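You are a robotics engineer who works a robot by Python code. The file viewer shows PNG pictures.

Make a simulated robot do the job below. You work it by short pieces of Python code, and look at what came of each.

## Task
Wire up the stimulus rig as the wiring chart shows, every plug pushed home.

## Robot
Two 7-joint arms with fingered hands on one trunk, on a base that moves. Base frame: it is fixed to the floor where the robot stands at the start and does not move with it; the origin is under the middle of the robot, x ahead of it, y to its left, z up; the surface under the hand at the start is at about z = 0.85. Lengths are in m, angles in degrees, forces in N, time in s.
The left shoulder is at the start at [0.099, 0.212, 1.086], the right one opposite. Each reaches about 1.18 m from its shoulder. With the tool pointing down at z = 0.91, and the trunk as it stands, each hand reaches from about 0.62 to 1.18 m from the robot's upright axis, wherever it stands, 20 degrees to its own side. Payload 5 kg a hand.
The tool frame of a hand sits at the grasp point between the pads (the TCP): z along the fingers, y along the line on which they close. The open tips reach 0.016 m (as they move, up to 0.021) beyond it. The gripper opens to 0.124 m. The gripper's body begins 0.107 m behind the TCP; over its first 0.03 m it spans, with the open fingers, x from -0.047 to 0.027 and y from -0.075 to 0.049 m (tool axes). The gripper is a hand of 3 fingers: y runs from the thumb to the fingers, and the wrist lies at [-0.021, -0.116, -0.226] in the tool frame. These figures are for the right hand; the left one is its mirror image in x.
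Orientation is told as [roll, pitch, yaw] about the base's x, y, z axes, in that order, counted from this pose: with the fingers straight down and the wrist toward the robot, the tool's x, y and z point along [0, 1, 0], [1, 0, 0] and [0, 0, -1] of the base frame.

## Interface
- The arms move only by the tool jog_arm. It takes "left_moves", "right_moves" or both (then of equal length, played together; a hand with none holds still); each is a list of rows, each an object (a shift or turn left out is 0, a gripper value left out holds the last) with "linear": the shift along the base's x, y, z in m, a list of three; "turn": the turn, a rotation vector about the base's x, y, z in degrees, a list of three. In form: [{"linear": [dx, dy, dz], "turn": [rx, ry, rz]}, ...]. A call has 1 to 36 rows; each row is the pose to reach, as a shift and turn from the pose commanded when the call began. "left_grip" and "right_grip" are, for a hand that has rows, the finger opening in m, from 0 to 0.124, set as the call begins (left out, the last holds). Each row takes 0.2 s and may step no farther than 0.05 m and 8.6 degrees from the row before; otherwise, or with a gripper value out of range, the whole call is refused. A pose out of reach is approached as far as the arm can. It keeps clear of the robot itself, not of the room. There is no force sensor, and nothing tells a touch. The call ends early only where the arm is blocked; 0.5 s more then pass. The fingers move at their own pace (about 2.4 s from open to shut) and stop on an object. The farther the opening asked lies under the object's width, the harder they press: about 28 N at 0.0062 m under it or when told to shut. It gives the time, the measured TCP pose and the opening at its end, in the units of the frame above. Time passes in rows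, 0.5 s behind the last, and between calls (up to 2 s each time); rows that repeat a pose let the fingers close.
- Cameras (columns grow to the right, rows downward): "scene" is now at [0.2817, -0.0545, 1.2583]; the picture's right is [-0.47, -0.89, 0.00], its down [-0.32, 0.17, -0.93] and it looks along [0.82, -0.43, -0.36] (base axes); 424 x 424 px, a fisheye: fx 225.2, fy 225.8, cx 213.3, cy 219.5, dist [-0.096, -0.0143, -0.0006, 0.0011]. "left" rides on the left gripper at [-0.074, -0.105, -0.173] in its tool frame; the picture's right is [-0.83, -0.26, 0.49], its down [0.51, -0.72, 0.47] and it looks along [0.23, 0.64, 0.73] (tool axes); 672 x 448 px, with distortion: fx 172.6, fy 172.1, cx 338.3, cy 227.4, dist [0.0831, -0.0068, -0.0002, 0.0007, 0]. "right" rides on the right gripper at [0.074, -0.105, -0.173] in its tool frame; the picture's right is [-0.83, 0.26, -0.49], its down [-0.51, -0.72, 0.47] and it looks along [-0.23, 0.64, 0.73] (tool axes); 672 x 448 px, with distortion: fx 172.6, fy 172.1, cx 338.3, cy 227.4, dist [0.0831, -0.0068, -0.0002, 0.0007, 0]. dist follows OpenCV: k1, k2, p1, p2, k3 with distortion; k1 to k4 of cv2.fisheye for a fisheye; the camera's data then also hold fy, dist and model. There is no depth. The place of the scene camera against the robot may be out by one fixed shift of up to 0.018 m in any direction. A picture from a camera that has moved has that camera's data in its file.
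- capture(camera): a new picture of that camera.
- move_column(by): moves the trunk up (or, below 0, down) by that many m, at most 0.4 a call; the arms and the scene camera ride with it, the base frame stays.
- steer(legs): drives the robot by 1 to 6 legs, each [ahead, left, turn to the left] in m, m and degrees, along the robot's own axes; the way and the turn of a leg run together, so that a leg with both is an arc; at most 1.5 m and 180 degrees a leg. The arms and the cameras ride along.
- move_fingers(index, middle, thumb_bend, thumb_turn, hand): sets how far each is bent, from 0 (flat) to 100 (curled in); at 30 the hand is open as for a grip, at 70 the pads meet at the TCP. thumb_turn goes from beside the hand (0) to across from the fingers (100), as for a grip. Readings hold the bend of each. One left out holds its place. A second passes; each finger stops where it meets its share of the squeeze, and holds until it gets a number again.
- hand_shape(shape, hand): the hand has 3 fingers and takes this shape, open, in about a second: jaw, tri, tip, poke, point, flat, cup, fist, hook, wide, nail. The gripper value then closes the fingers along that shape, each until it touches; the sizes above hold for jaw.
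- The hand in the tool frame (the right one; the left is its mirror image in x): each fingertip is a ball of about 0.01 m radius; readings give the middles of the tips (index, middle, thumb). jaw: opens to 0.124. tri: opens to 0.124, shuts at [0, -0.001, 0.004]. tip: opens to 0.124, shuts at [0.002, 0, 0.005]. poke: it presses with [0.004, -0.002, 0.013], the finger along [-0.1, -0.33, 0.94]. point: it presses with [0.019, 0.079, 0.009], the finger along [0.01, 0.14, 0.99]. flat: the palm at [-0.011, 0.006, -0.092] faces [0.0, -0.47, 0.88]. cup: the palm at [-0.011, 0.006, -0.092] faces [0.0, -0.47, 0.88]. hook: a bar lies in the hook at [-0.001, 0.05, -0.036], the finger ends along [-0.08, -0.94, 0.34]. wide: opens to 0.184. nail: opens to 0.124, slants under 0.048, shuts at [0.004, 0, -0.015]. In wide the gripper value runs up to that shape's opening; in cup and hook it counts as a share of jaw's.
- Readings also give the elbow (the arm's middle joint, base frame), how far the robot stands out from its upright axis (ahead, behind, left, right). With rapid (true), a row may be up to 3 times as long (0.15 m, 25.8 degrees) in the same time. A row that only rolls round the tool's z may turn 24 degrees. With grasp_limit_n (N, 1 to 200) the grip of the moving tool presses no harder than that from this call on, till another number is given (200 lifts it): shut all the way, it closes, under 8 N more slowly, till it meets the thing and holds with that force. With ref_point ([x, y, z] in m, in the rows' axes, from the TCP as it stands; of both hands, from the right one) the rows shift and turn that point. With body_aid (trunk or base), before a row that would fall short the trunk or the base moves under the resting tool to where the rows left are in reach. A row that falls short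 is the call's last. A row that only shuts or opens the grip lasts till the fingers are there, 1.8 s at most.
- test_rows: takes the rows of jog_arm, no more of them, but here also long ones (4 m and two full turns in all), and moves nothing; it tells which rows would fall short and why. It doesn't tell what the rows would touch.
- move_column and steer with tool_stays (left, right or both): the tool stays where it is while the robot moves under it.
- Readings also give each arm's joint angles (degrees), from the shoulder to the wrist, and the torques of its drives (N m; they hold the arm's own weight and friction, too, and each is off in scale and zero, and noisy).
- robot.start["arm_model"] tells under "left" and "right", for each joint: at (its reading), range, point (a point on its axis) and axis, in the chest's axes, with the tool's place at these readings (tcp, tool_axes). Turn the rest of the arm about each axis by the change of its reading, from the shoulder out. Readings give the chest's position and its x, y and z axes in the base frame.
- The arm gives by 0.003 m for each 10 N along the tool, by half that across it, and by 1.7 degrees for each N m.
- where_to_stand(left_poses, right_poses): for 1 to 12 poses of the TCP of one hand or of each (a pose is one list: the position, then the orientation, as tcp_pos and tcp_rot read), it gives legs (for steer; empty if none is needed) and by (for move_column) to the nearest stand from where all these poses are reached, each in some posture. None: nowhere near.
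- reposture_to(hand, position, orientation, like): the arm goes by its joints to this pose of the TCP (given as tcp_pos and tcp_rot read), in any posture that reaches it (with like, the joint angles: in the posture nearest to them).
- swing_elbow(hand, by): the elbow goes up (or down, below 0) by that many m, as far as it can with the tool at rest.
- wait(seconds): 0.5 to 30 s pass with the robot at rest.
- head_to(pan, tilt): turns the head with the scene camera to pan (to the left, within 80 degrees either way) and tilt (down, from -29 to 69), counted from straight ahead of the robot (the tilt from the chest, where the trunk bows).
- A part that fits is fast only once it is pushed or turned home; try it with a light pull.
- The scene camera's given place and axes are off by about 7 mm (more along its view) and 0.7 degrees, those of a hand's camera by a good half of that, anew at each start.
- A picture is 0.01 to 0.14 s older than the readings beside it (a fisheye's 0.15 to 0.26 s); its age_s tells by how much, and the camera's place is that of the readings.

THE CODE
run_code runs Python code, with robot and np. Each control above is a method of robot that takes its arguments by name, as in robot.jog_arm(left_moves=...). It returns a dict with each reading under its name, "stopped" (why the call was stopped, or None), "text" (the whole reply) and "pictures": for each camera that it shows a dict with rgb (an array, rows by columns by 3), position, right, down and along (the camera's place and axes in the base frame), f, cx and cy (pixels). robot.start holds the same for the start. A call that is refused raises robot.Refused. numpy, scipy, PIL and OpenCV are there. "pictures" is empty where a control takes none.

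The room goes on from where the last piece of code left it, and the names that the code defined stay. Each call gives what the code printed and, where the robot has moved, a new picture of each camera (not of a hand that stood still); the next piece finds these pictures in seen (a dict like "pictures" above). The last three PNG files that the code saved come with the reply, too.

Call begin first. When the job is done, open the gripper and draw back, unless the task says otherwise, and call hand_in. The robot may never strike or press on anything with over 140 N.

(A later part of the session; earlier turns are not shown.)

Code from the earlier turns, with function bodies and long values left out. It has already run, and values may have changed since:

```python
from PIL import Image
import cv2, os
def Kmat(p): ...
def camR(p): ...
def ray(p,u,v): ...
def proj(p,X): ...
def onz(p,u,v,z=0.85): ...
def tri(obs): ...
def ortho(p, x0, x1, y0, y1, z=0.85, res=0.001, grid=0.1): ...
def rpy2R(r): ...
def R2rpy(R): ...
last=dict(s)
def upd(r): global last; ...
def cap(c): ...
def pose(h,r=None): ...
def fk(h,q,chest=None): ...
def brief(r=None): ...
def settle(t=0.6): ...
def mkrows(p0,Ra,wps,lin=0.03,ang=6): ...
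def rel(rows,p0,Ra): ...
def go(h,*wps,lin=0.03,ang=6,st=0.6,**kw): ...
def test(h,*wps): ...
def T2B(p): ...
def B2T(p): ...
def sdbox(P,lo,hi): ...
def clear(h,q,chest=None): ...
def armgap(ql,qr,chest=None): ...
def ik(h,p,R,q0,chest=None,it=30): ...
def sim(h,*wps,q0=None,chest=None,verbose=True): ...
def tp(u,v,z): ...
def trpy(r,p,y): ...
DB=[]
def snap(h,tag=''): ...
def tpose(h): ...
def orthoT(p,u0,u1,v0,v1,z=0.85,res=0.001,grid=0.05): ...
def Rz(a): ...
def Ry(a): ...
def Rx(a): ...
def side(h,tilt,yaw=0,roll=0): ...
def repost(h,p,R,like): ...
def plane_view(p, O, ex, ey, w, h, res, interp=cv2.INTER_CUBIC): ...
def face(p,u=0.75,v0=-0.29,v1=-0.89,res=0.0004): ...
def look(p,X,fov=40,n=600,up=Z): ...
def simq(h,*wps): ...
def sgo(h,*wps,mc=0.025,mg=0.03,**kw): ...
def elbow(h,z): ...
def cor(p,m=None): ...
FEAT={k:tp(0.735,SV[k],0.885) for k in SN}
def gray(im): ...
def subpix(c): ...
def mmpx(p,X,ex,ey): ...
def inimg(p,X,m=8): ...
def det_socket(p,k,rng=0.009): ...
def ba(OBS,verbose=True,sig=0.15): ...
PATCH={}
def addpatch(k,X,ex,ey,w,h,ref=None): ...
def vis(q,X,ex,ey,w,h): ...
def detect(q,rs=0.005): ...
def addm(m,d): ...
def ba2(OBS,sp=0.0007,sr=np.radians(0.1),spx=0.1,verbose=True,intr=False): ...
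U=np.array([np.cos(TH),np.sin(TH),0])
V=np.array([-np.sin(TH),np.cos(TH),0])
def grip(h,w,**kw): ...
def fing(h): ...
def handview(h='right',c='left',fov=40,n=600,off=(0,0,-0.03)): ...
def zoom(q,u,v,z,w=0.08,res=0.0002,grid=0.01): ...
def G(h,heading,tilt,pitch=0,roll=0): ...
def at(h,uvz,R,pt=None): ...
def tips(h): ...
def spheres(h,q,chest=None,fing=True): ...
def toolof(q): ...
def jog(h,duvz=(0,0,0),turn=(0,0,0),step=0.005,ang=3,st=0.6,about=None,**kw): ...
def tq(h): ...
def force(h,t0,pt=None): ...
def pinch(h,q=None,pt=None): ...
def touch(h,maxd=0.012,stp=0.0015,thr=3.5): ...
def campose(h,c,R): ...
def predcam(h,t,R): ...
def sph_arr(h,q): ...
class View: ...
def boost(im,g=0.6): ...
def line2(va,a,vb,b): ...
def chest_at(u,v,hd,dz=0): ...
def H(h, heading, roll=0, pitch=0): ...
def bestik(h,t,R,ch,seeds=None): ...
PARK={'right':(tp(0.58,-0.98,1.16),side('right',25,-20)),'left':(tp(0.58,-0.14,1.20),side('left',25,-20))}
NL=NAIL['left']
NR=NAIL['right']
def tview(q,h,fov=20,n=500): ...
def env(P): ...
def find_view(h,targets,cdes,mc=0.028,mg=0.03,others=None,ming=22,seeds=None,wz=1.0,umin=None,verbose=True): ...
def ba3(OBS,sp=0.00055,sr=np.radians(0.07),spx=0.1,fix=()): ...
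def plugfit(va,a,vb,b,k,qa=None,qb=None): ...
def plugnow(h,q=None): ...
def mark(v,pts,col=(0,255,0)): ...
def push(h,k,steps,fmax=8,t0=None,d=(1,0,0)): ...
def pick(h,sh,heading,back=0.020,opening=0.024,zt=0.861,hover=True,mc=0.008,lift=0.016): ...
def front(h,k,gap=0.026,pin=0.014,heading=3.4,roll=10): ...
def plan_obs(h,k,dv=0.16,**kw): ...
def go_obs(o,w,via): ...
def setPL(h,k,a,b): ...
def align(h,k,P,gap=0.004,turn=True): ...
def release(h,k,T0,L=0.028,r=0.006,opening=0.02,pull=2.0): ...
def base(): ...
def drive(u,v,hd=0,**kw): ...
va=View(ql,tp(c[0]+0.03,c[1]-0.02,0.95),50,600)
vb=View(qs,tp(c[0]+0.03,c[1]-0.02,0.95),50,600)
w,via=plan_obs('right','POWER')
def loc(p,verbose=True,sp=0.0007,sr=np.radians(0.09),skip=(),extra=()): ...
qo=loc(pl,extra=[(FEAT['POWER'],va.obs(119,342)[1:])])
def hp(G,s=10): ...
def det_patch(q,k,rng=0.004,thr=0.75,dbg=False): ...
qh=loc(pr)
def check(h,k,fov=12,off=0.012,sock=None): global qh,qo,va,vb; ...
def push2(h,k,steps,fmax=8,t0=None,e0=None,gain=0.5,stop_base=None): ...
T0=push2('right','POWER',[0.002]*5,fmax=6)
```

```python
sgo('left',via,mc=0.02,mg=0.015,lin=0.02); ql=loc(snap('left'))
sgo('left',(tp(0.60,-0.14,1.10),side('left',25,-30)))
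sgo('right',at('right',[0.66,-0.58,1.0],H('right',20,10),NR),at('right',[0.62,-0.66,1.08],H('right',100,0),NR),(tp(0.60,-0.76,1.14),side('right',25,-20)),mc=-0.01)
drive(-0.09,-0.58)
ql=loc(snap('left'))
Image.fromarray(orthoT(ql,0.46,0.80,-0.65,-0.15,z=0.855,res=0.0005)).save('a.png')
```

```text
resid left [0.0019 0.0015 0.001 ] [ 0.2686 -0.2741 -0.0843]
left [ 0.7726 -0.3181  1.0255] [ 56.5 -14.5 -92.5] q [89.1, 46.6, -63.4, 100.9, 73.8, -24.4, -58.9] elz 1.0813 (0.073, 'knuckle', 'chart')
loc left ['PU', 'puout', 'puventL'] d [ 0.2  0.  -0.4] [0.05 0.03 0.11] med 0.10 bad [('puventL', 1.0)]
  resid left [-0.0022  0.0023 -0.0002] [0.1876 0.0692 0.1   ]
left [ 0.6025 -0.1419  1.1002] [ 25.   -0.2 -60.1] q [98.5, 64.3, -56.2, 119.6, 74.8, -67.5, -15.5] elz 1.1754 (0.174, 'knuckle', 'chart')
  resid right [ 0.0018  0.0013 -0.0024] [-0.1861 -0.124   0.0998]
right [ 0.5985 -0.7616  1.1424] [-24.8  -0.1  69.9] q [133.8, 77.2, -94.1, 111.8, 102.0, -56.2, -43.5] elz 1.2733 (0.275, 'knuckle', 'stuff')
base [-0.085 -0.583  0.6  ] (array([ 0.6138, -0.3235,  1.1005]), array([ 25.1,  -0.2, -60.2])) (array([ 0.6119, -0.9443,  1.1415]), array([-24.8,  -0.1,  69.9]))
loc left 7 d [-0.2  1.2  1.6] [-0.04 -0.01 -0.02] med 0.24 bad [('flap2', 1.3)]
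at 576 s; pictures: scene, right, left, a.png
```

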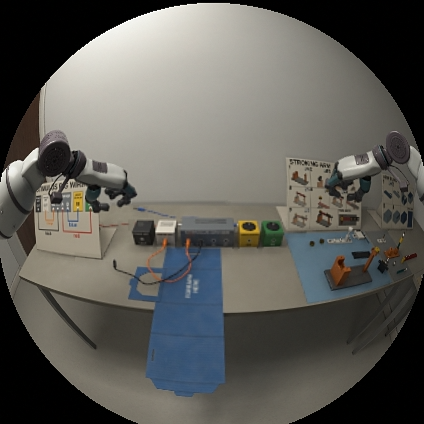

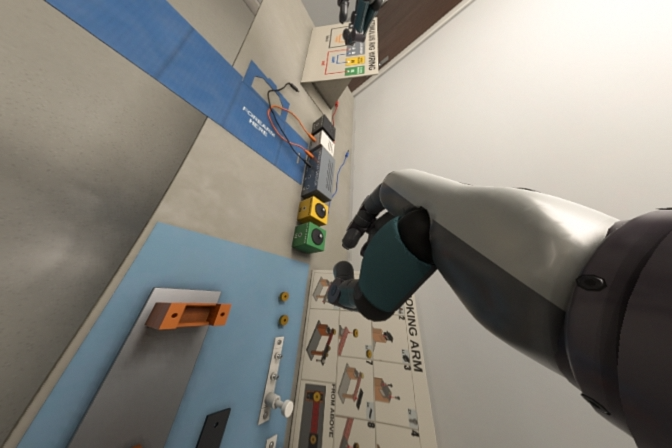

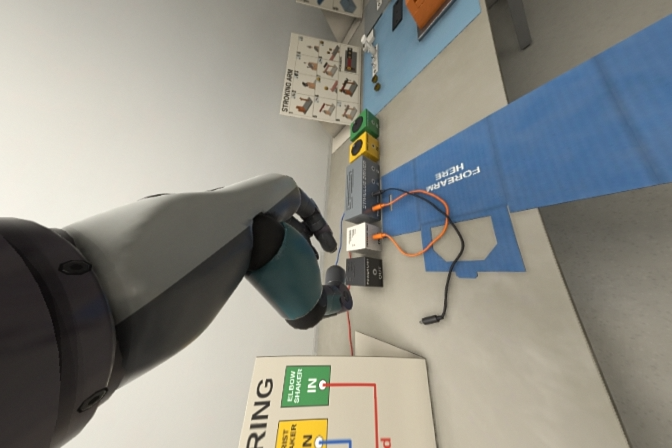

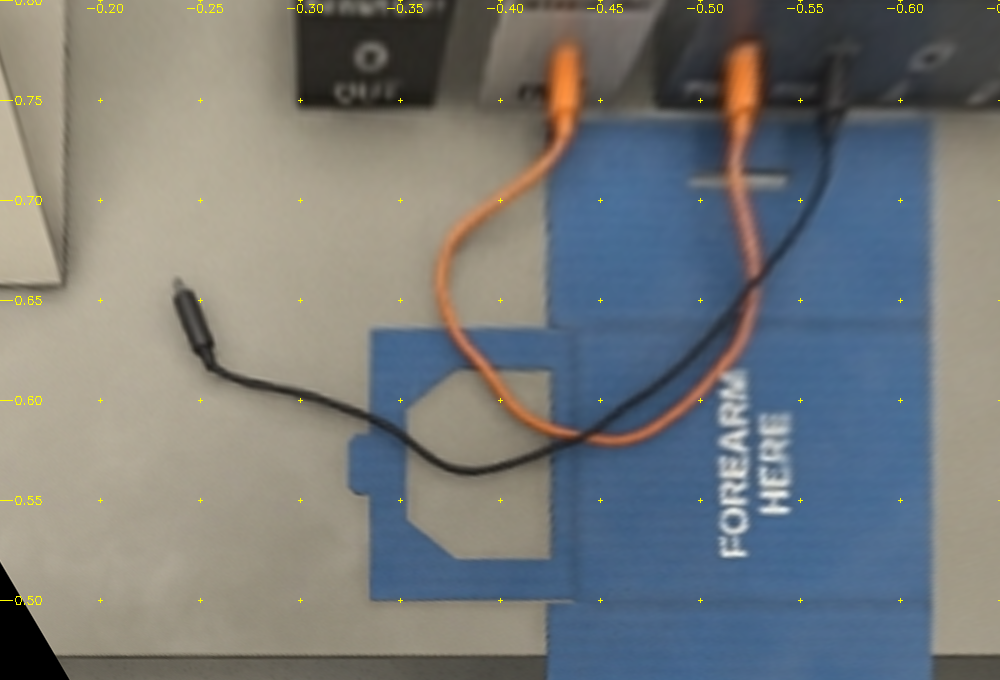

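```python
elbow('right',1.14)
ws=[at('left',[0.60,-0.30,1.0],H('left',-80),NL),at('left',[0.625,-0.255,0.91],H('left',20),NL)]
sgo('left',ws[0]); elbow('left',1.25); sim('left',ws[1]); sgo('left',ws[1],mc=0.015)
ql=loc(snap('left'))
Image.fromarray(boost(zoom(ql,0.645,-0.245,0.8555,w=0.07,res=0.0001),0.7)).save('a.png')
```

```text
left [ 0.5986 -0.2962  0.983 ] [-0.2  0.  10.2] q [87.6, 62.3, -58.7, 122.4, 47.9, -84.3, 63.7] elz 1.1326 (0.137, 'knuckle', 'boxes')
 sim err 0.0000 clear (0.072, 'knuckle', 'table') gap (0.273, 'upper', 'upper') q [ 113.   45.  -98.   96.   74. -114.  160.] elbow [ 0.33 -0.11  1.2 ]
left [ 0.621  -0.2569  0.8951] [  0.2   0.  109.9] q [122.2, 42.8, -111.6, 95.9, 80.5, -106.8, 161.5] elz 1.2574 (0.072, 'knuckle', 'table')
loc left ['flap2'] d [ 0.8 -0.1  0.3] [ 0.02  0.06 -0.03] med 0.02 bad []
at 590 s; pictures: scene, left, a.png
```

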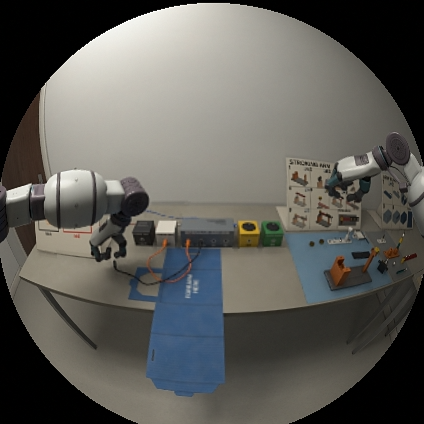

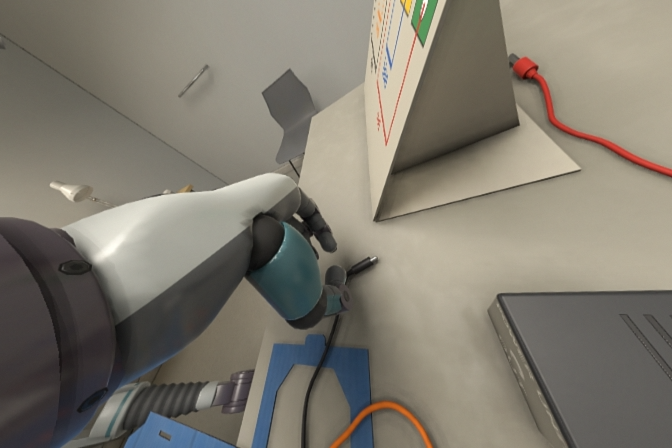

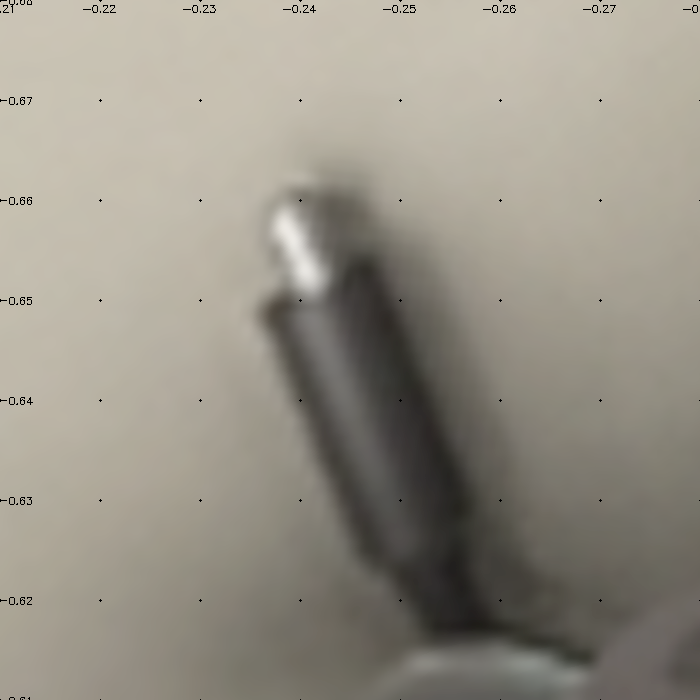

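```python
pick('left',(0.652,-0.242),21,back=0.0195,opening=0.022,hover=False)
```

```text
loc left ['flap2'] d [ 0.8 -0.1  0.3] [ 0.02  0.06 -0.03] med 0.02 bad []
loc left ['flap2'] d [-1.1 -0.6 -0. ] [ 0.03 -0.05  0.06] med 0.02 bad []
   [ 0.6338 -0.2495  0.8629] [-0.2  1.2  0.2]
   [ 0.6333 -0.2488  0.862 ] [ 0.2 -0.   0.6]
   [ 0.6348 -0.249   0.86  ] [0.1 1.1 1.6]
   [ 0.6337 -0.2487  0.861 ] [0.5 2.2 5.5]
loc left ['flap2'] d [ 0.2 -1.   0.8] [0.08 0.03 0.02] med 0.02 bad []
down True [ 0.6319 -0.2487  0.8601] want [ 0.6338 -0.249 ]
left nail 0.0071 [75.0, 100.0, 50.0, 100.0] [[-0.0059, 0.0112, -0.0145], [0.0122, -0.0029, -0.0691], [-0.0034, -0.0155, -0.0165]]
left nail 0.0068 [75.0, 100.0, 50.0, 100.0] [[-0.0059, 0.0112, -0.0145], [0.0122, -0.0029, -0.0691], [-0.0034, -0.0155, -0.0165]]
left nail 0.0059 [75.0, 100.0, 50.0, 100.0] [[-0.0056, 0.01, -0.0154], [0.0123, -0.0022, -0.071], [-0.0029, -0.0146, -0.0172]]
at 604 s; pictures: scene, left, a.png
```

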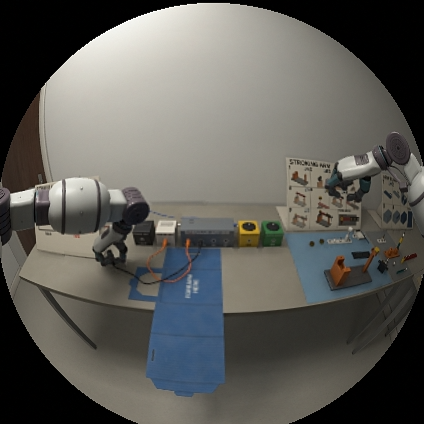

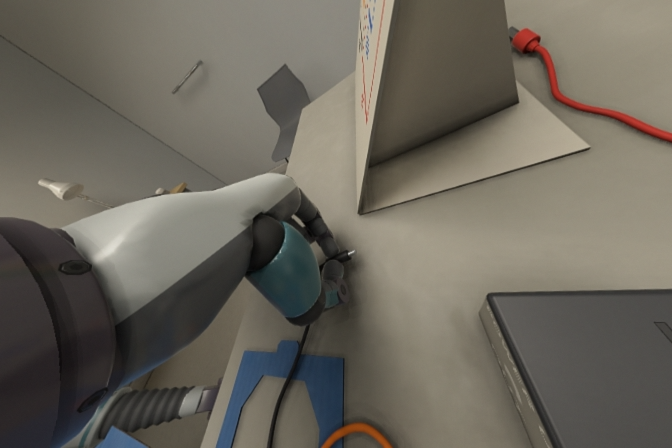

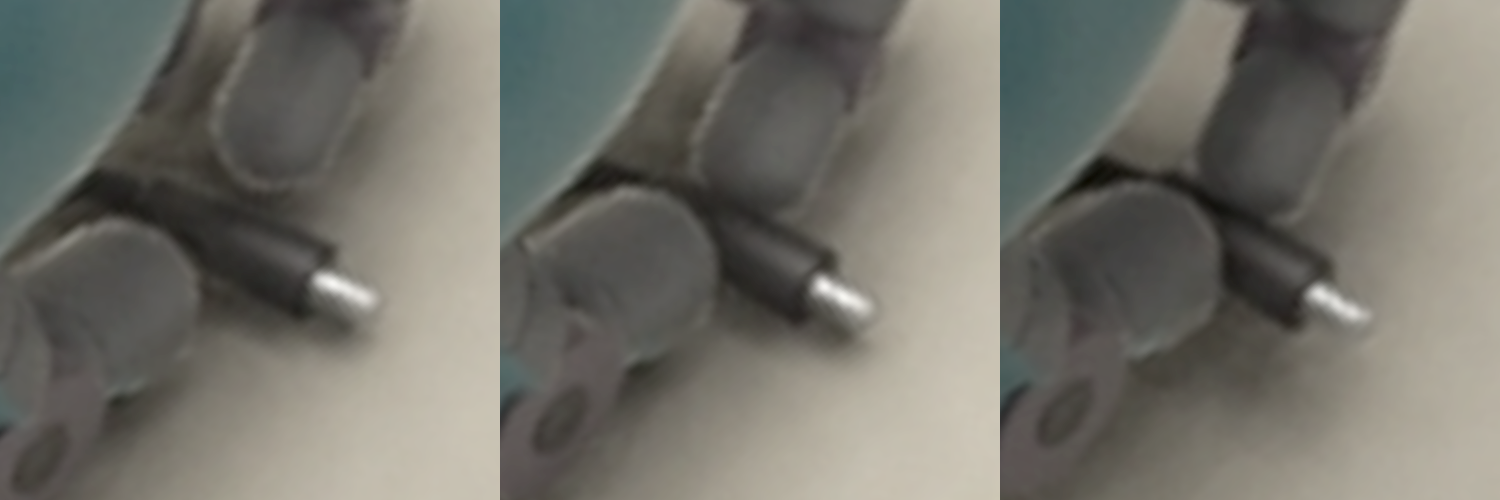

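```python
PL={'tip':np.array([-0.034,-0.003,-0.0088]),'base':np.array([-0.0245,-0.0027,-0.0092])}
wf=front('left','PU',gap=0.022,roll=10)
sgo('left',at('left',[0.64,-0.28,0.895],H('left',10,5),NL),(wf[0]+T2B([-0.02,0,0.005]),wf[1]),wf,mc=0.01,lin=0.012,ang=3)
grip('left',0.0,grasp_limit_n=22); fing('left'); ql=loc(snap('left'))
w,via=plan_obs('left','PU'); sim('right',via,w[:2])
```

```text
left [ 0.6907 -0.3332  0.873 ] [ 0.1 10.  93.4] q [120.8, 37.0, -110.2, 89.3, 77.7, -94.3, 146.1] elz 1.2475 (0.038, 'knuckle', 'boxes')
left nail 0.0029 [75.0, 100.0, 50.0, 100.0] [[-0.0058, 0.0095, -0.0142], [0.0123, -0.0022, -0.071], [-0.0019, -0.0127, -0.0177]]
loc left ['flap2', 'tuventL', 'tuventR', 'puventL'] d [0.7 0.3 1.1] [ 0.03 -0.16  0.17] med 0.14 bad []
view cam [ 0.684 -0.569  0.93 ] cost 0.0033 clear 0.028 gap 0.030 q [ 84.  20. -65.  85.  13. -29. -40.] elz 1.00 uv [[352.0, 88.0], [372.0, 22.0]] tcp [ 0.866 -0.464  0.958] [-77.   4.  89.]
 sim err 0.0000 clear (0.067, 'fore', 'stuff') gap (0.087, 'fore', 'palm') q [ 74.  35. -48. 109.  28. -39. -55.] elbow [ 0.12 -1.08  0.97]
 sim err 0.0000 clear (0.028, 'knuckle', 'boxes') gap (0.034, 'cam', 'palm') q [ 76.  15. -53.  85.  19. -31. -58.] elbow [ 0.2  -0.94  0.95]
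at 609 s; pictures: scene, left
```

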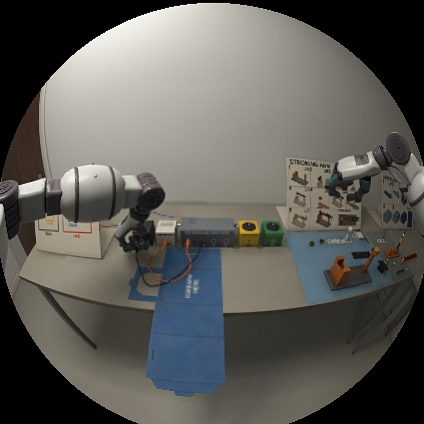

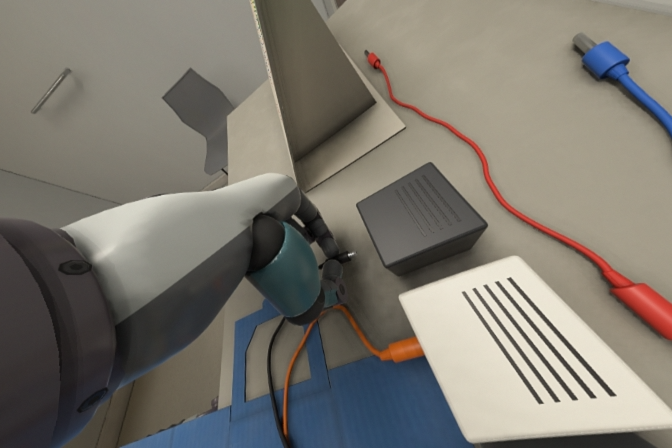

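```python
for k in('flap2','flap3'): del PATCH[k]
sgo('right',via); qv,_=ik('right',*via,w[2]); elbow('right',fk('right',qv)[2][3][2])
sgo('right',w[:2],mc=0.02,mg=0.02,lin=0.02)
check('left','PU',fov=16,off=0.02)
```

```text
right [ 0.7753 -0.6036  1.0391] [-77.2   3.9  89.2] q [73.2, 34.4, -47.7, 109.3, 28.0, -39.4, -56.1] elz 0.9709 (0.067, 'fore', 'stuff')
right [ 0.8658 -0.4628  0.9572] [-77.2   3.9  89.2] q [83.3, 19.5, -64.1, 84.9, 13.3, -28.7, -41.3] elz 0.991 (0.027, 'knuckle', 'boxes')
loc left ['puventL'] d [-0.2  0.5  0.2] [-0.02 -0.01  0.01] med 0.01 bad []
loc right ['stim', 'tuout'] d [ 0.2 -1.1 -0. ] [0.02 0.03 0.04] med 0.01 bad []
own cam: tip [-22.8   0.6  -0.5] base [-32.3   0.4  -0.1] | reading: tip [-22.9   0.4  -0.1]
at 618 s; pictures: scene, right, a.png
```

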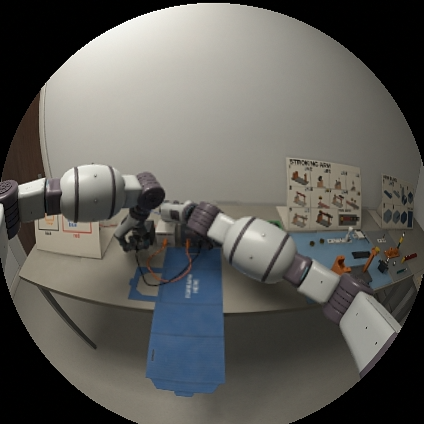

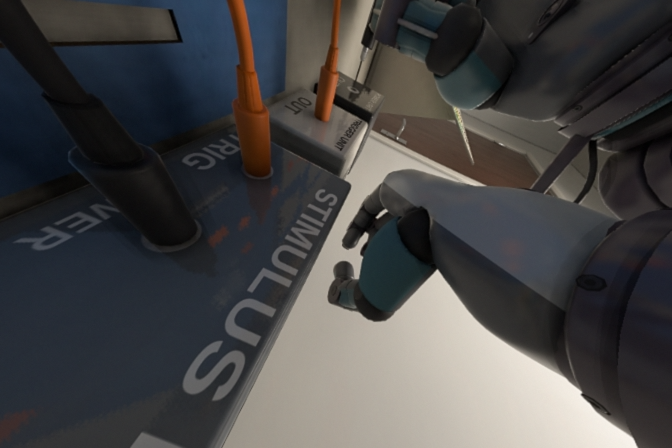

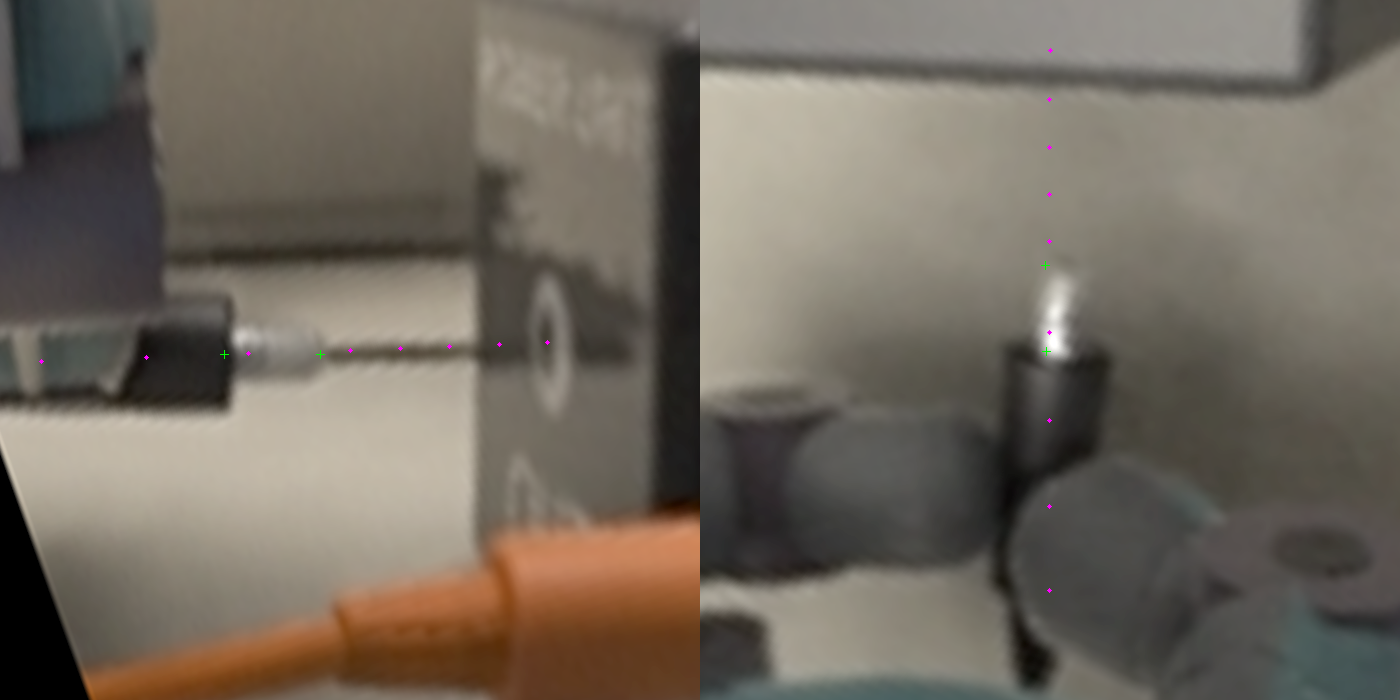

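```python
def edges(q,vc,z=0.9155,u=0.768,hw=0.033):
    im=gray(plane_view(q,tp(u,vc,z),-V,-U,0.09,0.016,0.0002)).mean(0); g=np.abs(np.gradient(cv2.GaussianBlur(im[None],(0,0),2)[0])); vs=vc+0.045-(np.arange(len(im))+0.5)*0.0002
    out=[]
    for sg in(1,-1):
        m=np.abs(vs-(vc+sg*hw))<0.004; i=np.argmax(g*m); out.append(round((vs[i]-vc)*1000,1))
    return out
print(edges(qh,-0.3329), 'prev pic', edges(ql,-0.3329), edges(ql,-0.4229))
qo=loc(qo['raw'],extra=[(FEAT['PU'],va.obs(550,345)[1:])])
P=plugfit(va,[(324,354),(226,353)],vb,[(362,265),(357,352)],'PU',qo,qh)
Image.fromarray(boost(np.vstack([orthoT(q,0.735,0.83,-0.47,-0.28,z=0.916,res=0.0002,grid=0.01) for q in(qh,ql)]),0.7)).save('a.png')
```

```text
[np.float64(32.7), np.float64(-33.7)] prev pic [np.float64(32.7), np.float64(-33.3)] [np.float64(34.5), np.float64(-33.7)]
loc right ['stim', 'tuout', 'man'] d [ 0.1 -1.1 -0.1] [0.04 0.11 0.03] med 0.11 bad []
  rel socket mm [-22.8  -1.3  -0.1] [array([-0.1,  0.2]), array([-0.2,  0. ])]
  rel socket mm [-32.3  -0.9   0.3] [array([-0.2,  0.3]), array([-0.2,  0. ])]
len 9.6 heading -2.5 pitch -2.1
at 618 s; pictures: a.png
```

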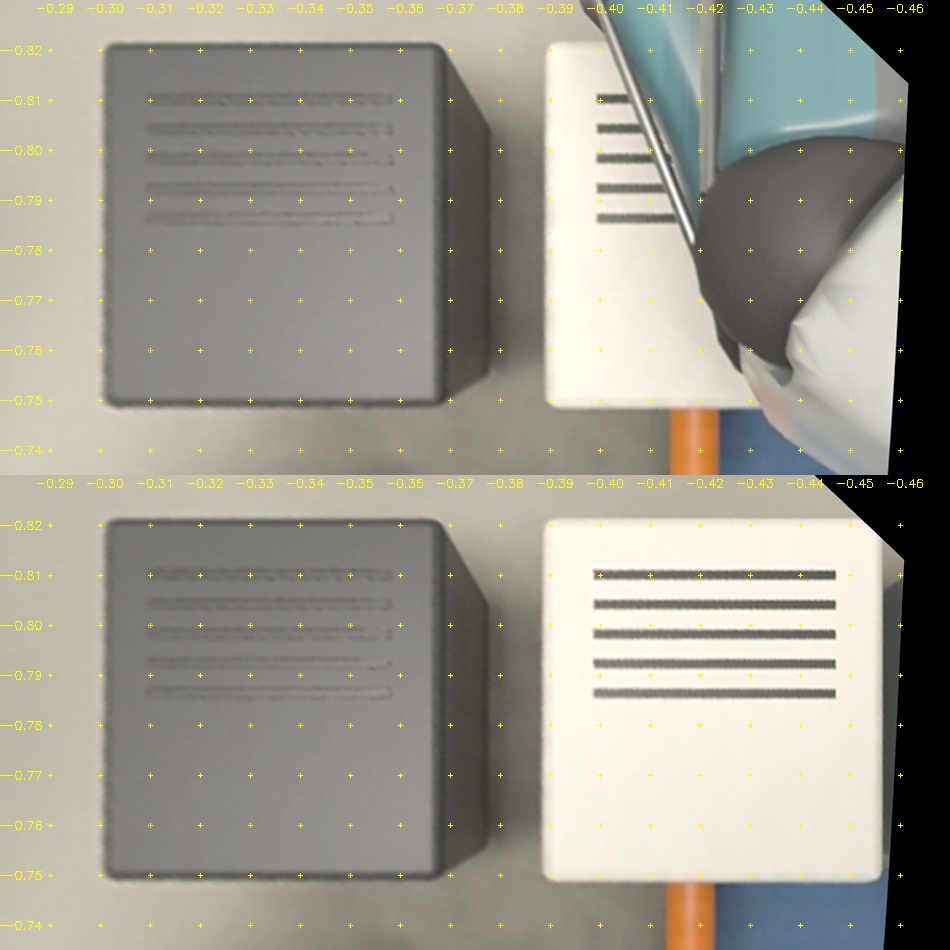

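```python
for k in('puventL','puventR'): FEAT[k]=FEAT[k]+V*0.0008
qh=loc(qh['raw']); P=plugfit(va,[(324,354),(226,353)],vb,[(362,265),(357,352)],'PU',qo,qh)
t,R=toolof(qh); PL['tip']=(P[0]-t)@R; PL['base']=(P[1]-t)@R
e=B2T(FEAT['PU']-P[0])
jog('left',(0,e[1],e[2]),turn=(0,-2,3),about=plugnow('left')[0],st=0)
jog('left',(e[0]-0.005,0,0),step=0.004,st=1.0)
check('left','PU',fov=12)
```

```text
loc left ['puventL'] d [-0.6 -0.   0.2] [-0.   -0.03 -0.01] med 0.01 bad []
  rel socket mm [-22.8  -0.6  -0.1] [array([-0. ,  0.1]), array([-0.,  0.])]
  rel socket mm [-32.3  -0.2   0.2] [array([-0. ,  0.1]), array([-0.,  0.])]
len 9.6 heading -2.5 pitch -2.1
loc: none
loc right ['stim', 'tuout'] d [ 0.2 -0.9 -0.1] [0.02 0.03 0.04] med 0.02 bad []
own cam: tip [-3.8 -1.4  0.4] base [-13.4  -1.5   0.4] | reading: tip [-3.6 -1.4  0.3]
at 621 s; pictures: scene, left, a.png
```

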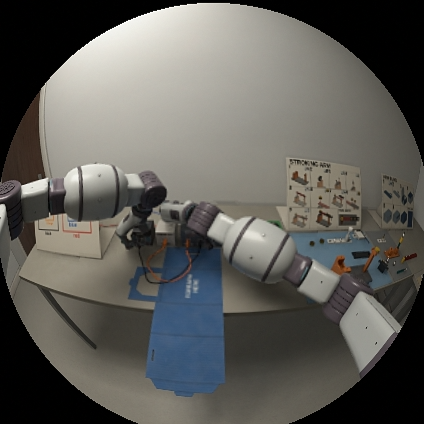

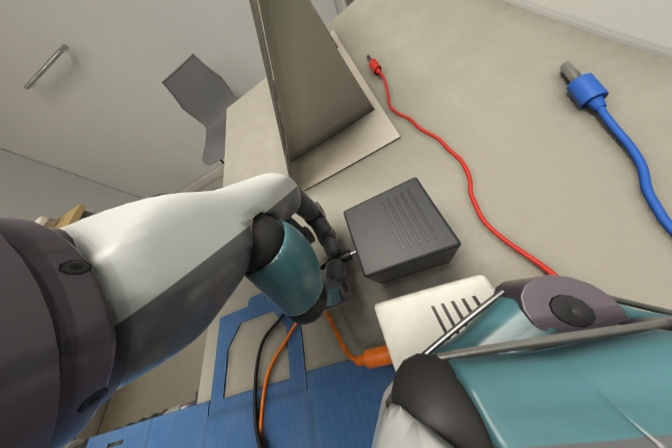

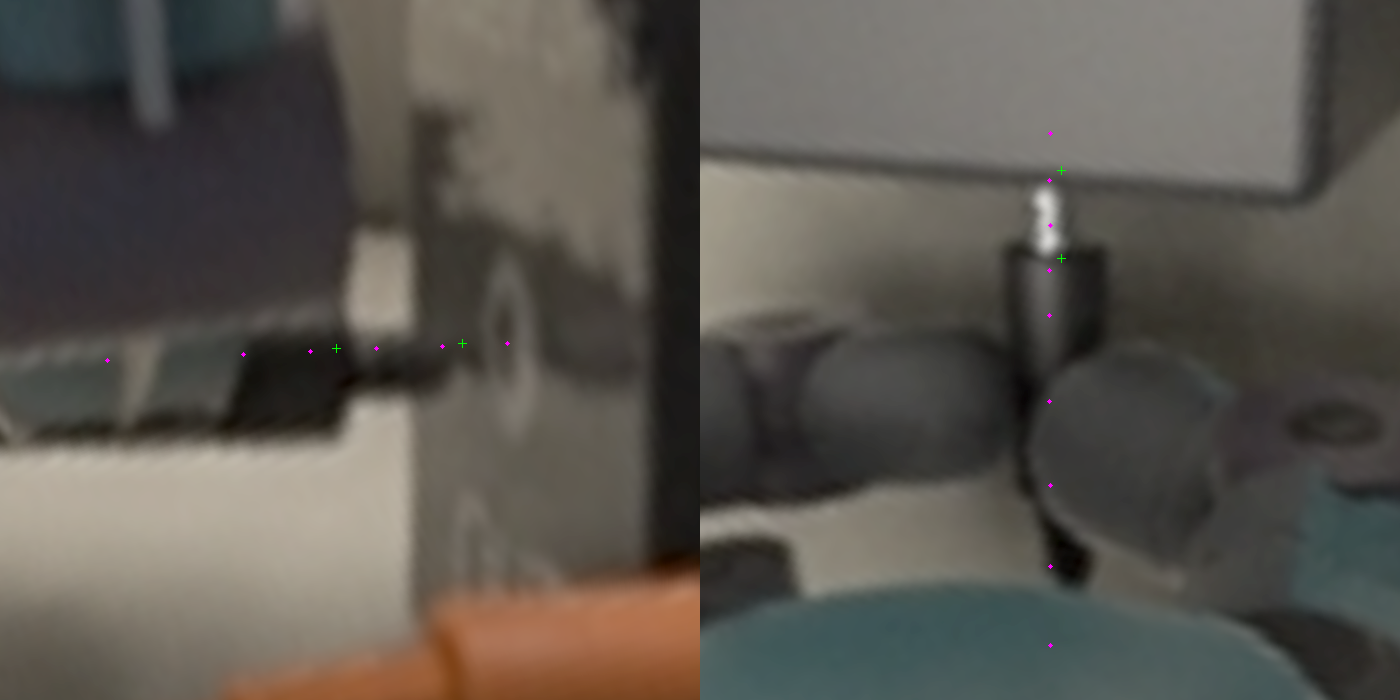

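```python
def addpatch_q(k,q,X,ex,ey,w,h):
    FEAT[k]=X; PATCH[k]=dict(ex=ex,ey=ey,w=w,h=h,mm=mmpx(q,X,ex,ey),T=gray(plane_view(q,X,ex,ey,w,h,0.0005)),ref=-1)
qprev=loc(DB[-4]); assert qprev['cam']=='left'
for k,(u,v) in dict(puFL=(0.751,-0.3025),puBL=(0.818,-0.3025),puBR=(0.818,-0.364)).items(): addpatch_q(k,qprev,tp(u,v,0.9155),-V,-U,0.018,0.018)
qh=loc(qh['raw']); qo=loc(qo['raw'],extra=[(FEAT['PU'],va.obs(510,347)[1:])])
P=plugfit(va,[(462,361),(342,366)],vb,[(347,166),(355,254)],'PU',qo,qh)
t,R=toolof(qh); print(PL,(P[0]-t)@R,(P[1]-t)@R)
```

```text
loc left ['puventL'] d [-0.6 -0.   0.2] [-0.   -0.03 -0.01] med 0.01 bad []
loc left ['puBL', 'puBR'] d [-0.9 -0.2  1.5] [ 0.02 -0.03  0.03] med 0.04 bad []
loc right ['stim', 'tuout', 'man'] d [ 0.1 -0.9 -0.2] [0.03 0.12 0.04] med 0.12 bad []
  rel socket mm [-4.   1.3 -1.1] [array([ 0.5, -0.7]), array([0.7, 0. ])]
  rel socket mm [-13.4   0.3  -0.8] [array([ 0.6, -0.8]), array([ 0.7, -0. ])]
len 9.5 heading 6.1 pitch -1.5
{'tip': array([-0.034 , -0.0048, -0.0085]), 'base': array([-0.0244, -0.0039, -0.009 ])} [-0.035  -0.0033 -0.0079] [-0.0255 -0.0034 -0.0085]
at 621 s; pictures: none, as the robot has not moved
```

```python
PL={'tip':np.array([-0.035,-0.0036,-0.008]),'base':np.array([-0.0255,-0.0034,-0.0085])}
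T0=push2('left','PU',[0.001,0.0015,0.002,0.002,0.002],fmax=6); check('left','PU',fov=12)
```

```text
tip [-2.9  1.1 -0.1] base [-12.4   0.4   0. ] 2 F [ 0.4  0.4 -0.8] w 0.0034
  tip [-1.9  0.3 -0.5] base [-11.4  -0.4  -0.4] 2 F [-0.6  0.2 -0.4] w 0.0034
  tip [-0.1 -0.1  0.1] base [-9.6 -0.9  0.2] 2 F [-1.  -1.1  1. ] w 0.0029
  tip [ 1.5  0.  -0.8] base [-7.9 -0.8 -0.7] 2 F [-2.1  0.6 -0.5] w 0.0032
  tip [ 3.1  0.2 -0.5] base [-6.4 -0.6 -0.4] 2 F [-4.8  0.1 -0.3] w 0.0032
loc left ['puBL', 'puBR'] d [0.3 0.2 1.1] [0.03 0.03 0.1 ] med 0.09 bad []
loc right ['stim', 'tuout'] d [ 0.3 -1.  -0.1] [0.02 0.03 0.04] med 0.01 bad []
own cam: tip [ 3.1  0.2 -0.5] base [-6.4 -0.6 -0.4] | reading: tip [ 4.8 -1.   0.5]
at 626 s; pictures: scene, left, a.png
```

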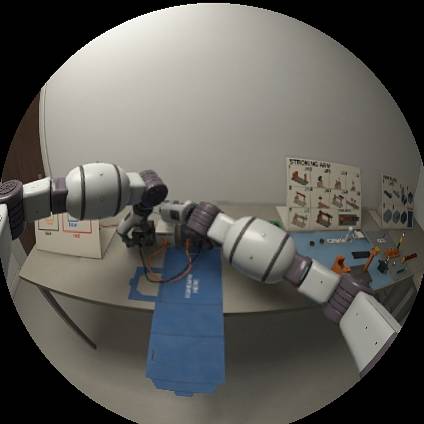

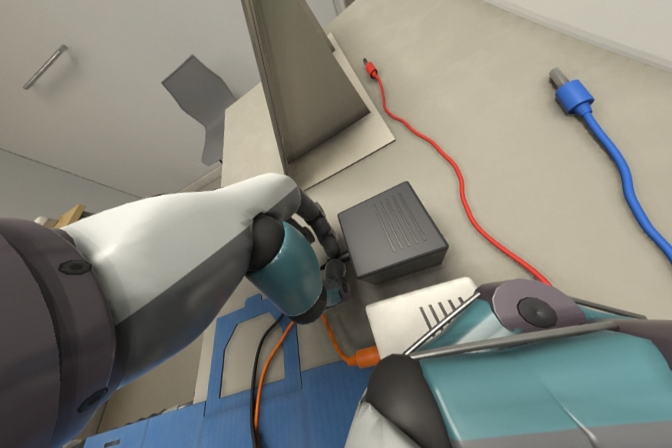

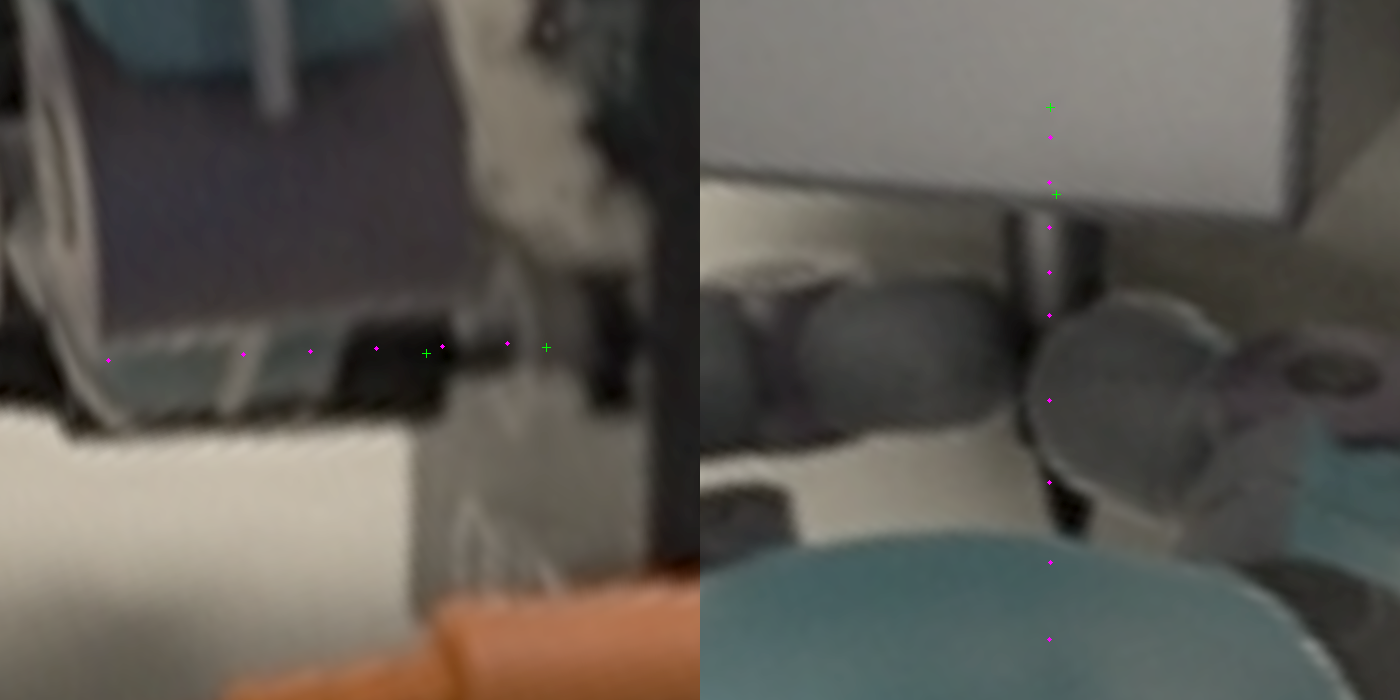

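```python
push2('left','PU',[0.002]*8,fmax=13.5,t0=T0,stop_base=0.0035); check('left','PU',fov=12)
```

```text
tip [ 4.4  0.5 -0.3] base [-5.1 -0.3 -0.2] 2 F [-6.4  0.3 -0.9] w 0.0032
  tip [ 5.6  0.9 -0.1] base [-3.9  0.1  0. ] 2 F [-9.3  0.5 -0.1] w 0.0031
  tip [ 6.8  0.7 -0.2] base [-2.6 -0.1 -0.2] 2 F [-11.5   0.7   0.2] w 0.0031
  tip [9.  1.3 0.1] base [-0.5  0.5  0.2] 2 F [-9.2  0.9 -1. ] w 0.0025
  tip [11.3  0.5  0. ] base [ 1.9 -0.3  0.1] 1 F [-10.3   1.5  -0.3] w 0.0026
  tip [11.6  0.6  1. ] base [ 2.1 -0.2  1. ] 1 F [-16.6   1.6  -1.3] w 0.0025
loc left ['puBL'] d [-0.5  0.3  0.2] [-0.01 -0.03 -0.  ] med 0.01 bad []
loc right ['stim'] d [-0.   1.2 -0. ] [-0.02 -0.   -0.  ] med 0.01 bad []
own cam: tip [11.1  0.7  1.2] base [ 1.6 -0.1  1.3] | reading: tip [12.1  0.5  0.7]
at 633 s; pictures: scene, left, a.png
```

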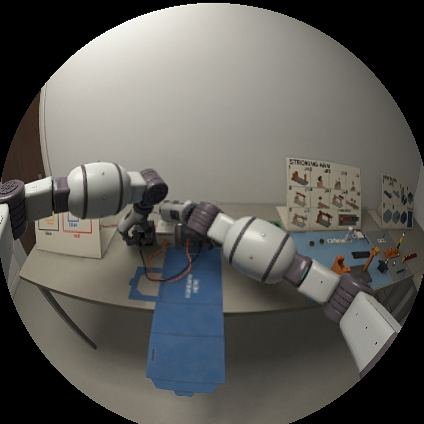

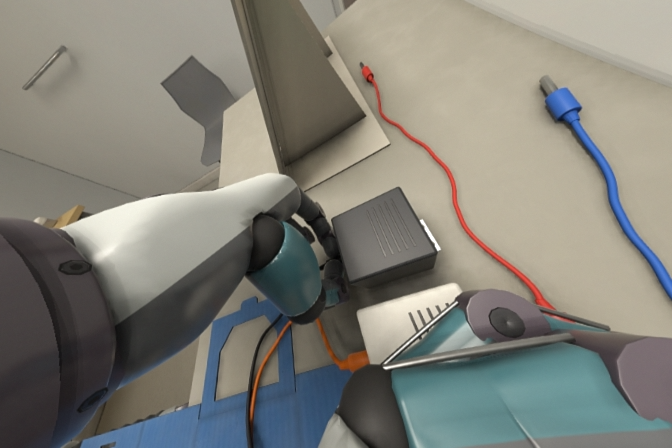

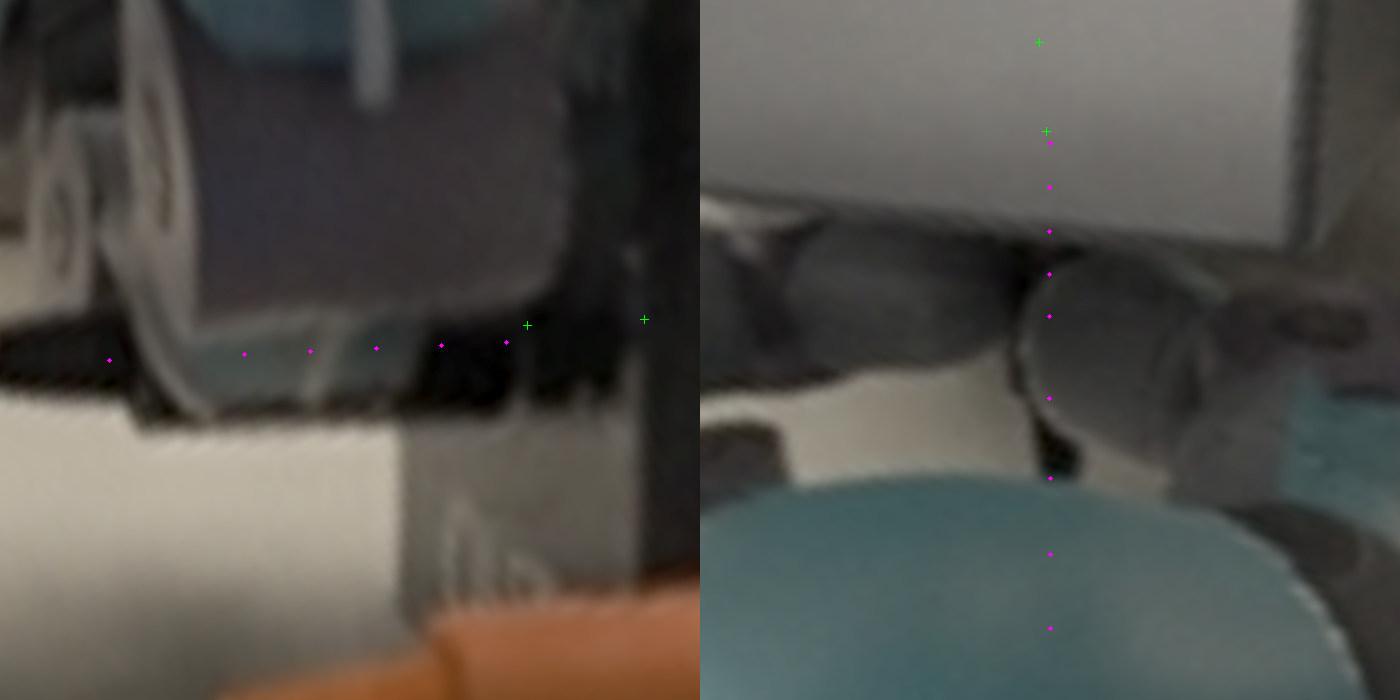

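```python
release('left','PU',T0,opening=0.02)
```

```text
[ 2.5 -0.3  0.8] [-14.2   1.2  -1.5]
[2.4 0.6 1.8] [-10.3   2.7  -1.8]
[2.4 0.6 1.8] [-7.4  1.7 -1.4]
[2.2 0.6 1.9] [-2.6  1.7 -2. ]
[1.1 0.7 0.6] [ 1.1  2.9 -2.3]
[-1.2 -2.   0.8] [-2.5 -1.4  0.1]
[-1.2 -1.9  0.9] [ 2.6 -2.8 -0.3]
left nail 0.0209 [72.0, 93.0, 50.0, 100.0] [[-0.0055, 0.021, -0.0145], [0.0125, -0.0055, -0.0576], [-0.0031, -0.0218, -0.0159]]
loc right ['stim', 'tuout'] d [0.6 0.  0.5] [-0.02  0.02 -0.  ] med 0.01 bad []
at 645 s; pictures: scene, left, a.png
```

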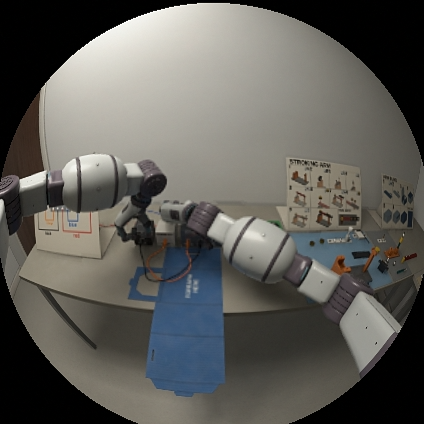

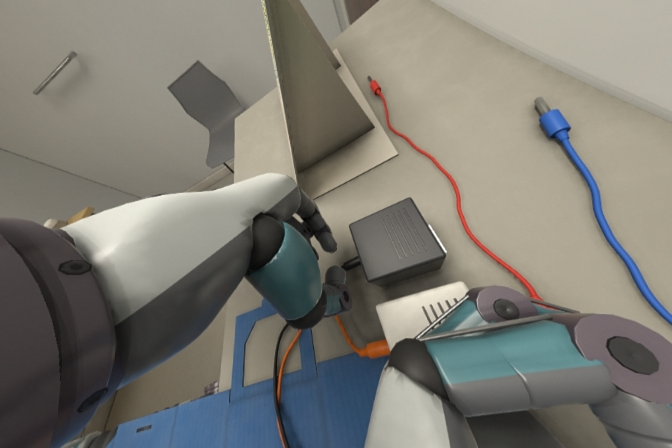

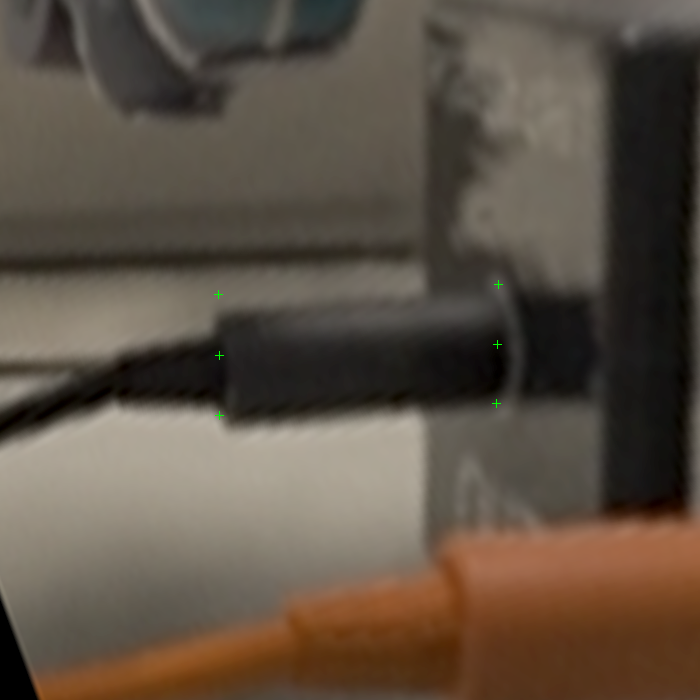

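```python
sgo('right',via,mc=0.02,mg=0.015,lin=0.02); sgo('right',PARK['right']); elbow('right',1.14)
sgo('left',at('left',[0.72,-0.36,1.0],H('left',-10,5),NL),at('left',[0.76,-0.45,1.02],H('left',-50,0),NL),mc=-0.01)
ql=loc(snap('left'))
Image.fromarray(orthoT(ql,0.72,1.08,-0.85,0.1,z=0.854,res=0.0006)).save('a.png')
```

```text
right [ 0.7768 -0.605   1.0379] [-77.2   3.9  89.2] q [84.0, 40.4, -62.5, 109.2, 21.6, -34.5, -39.2] elz 1.0407 (0.078, 'fore', 'stuff')
right [ 0.5804 -0.9794  1.1611] [-24.8   0.   69.9] q [98.0, 79.9, -50.9, 112.9, 100.5, -66.6, -45.3] elz 1.2195 (0.235, 'knuckle', 'stuff')
  resid left [ 0.0005 -0.0014  0.0017] [-0.3958 -0.1155 -0.0003]
left [ 0.7567 -0.4457  1.0028] [ 0.4 -0.1 40. ] q [130.6, 30.0, -110.4, 92.6, 64.7, -84.4, 104.8] elz 1.3299 (0.117, 'knuckle', 'boxes')
loc left 5 d [0.2 0.4 1.7] [ 0.06 -0.01 -0.04] med 0.10 bad []
at 659 s; pictures: scene, right, left, a.png
```

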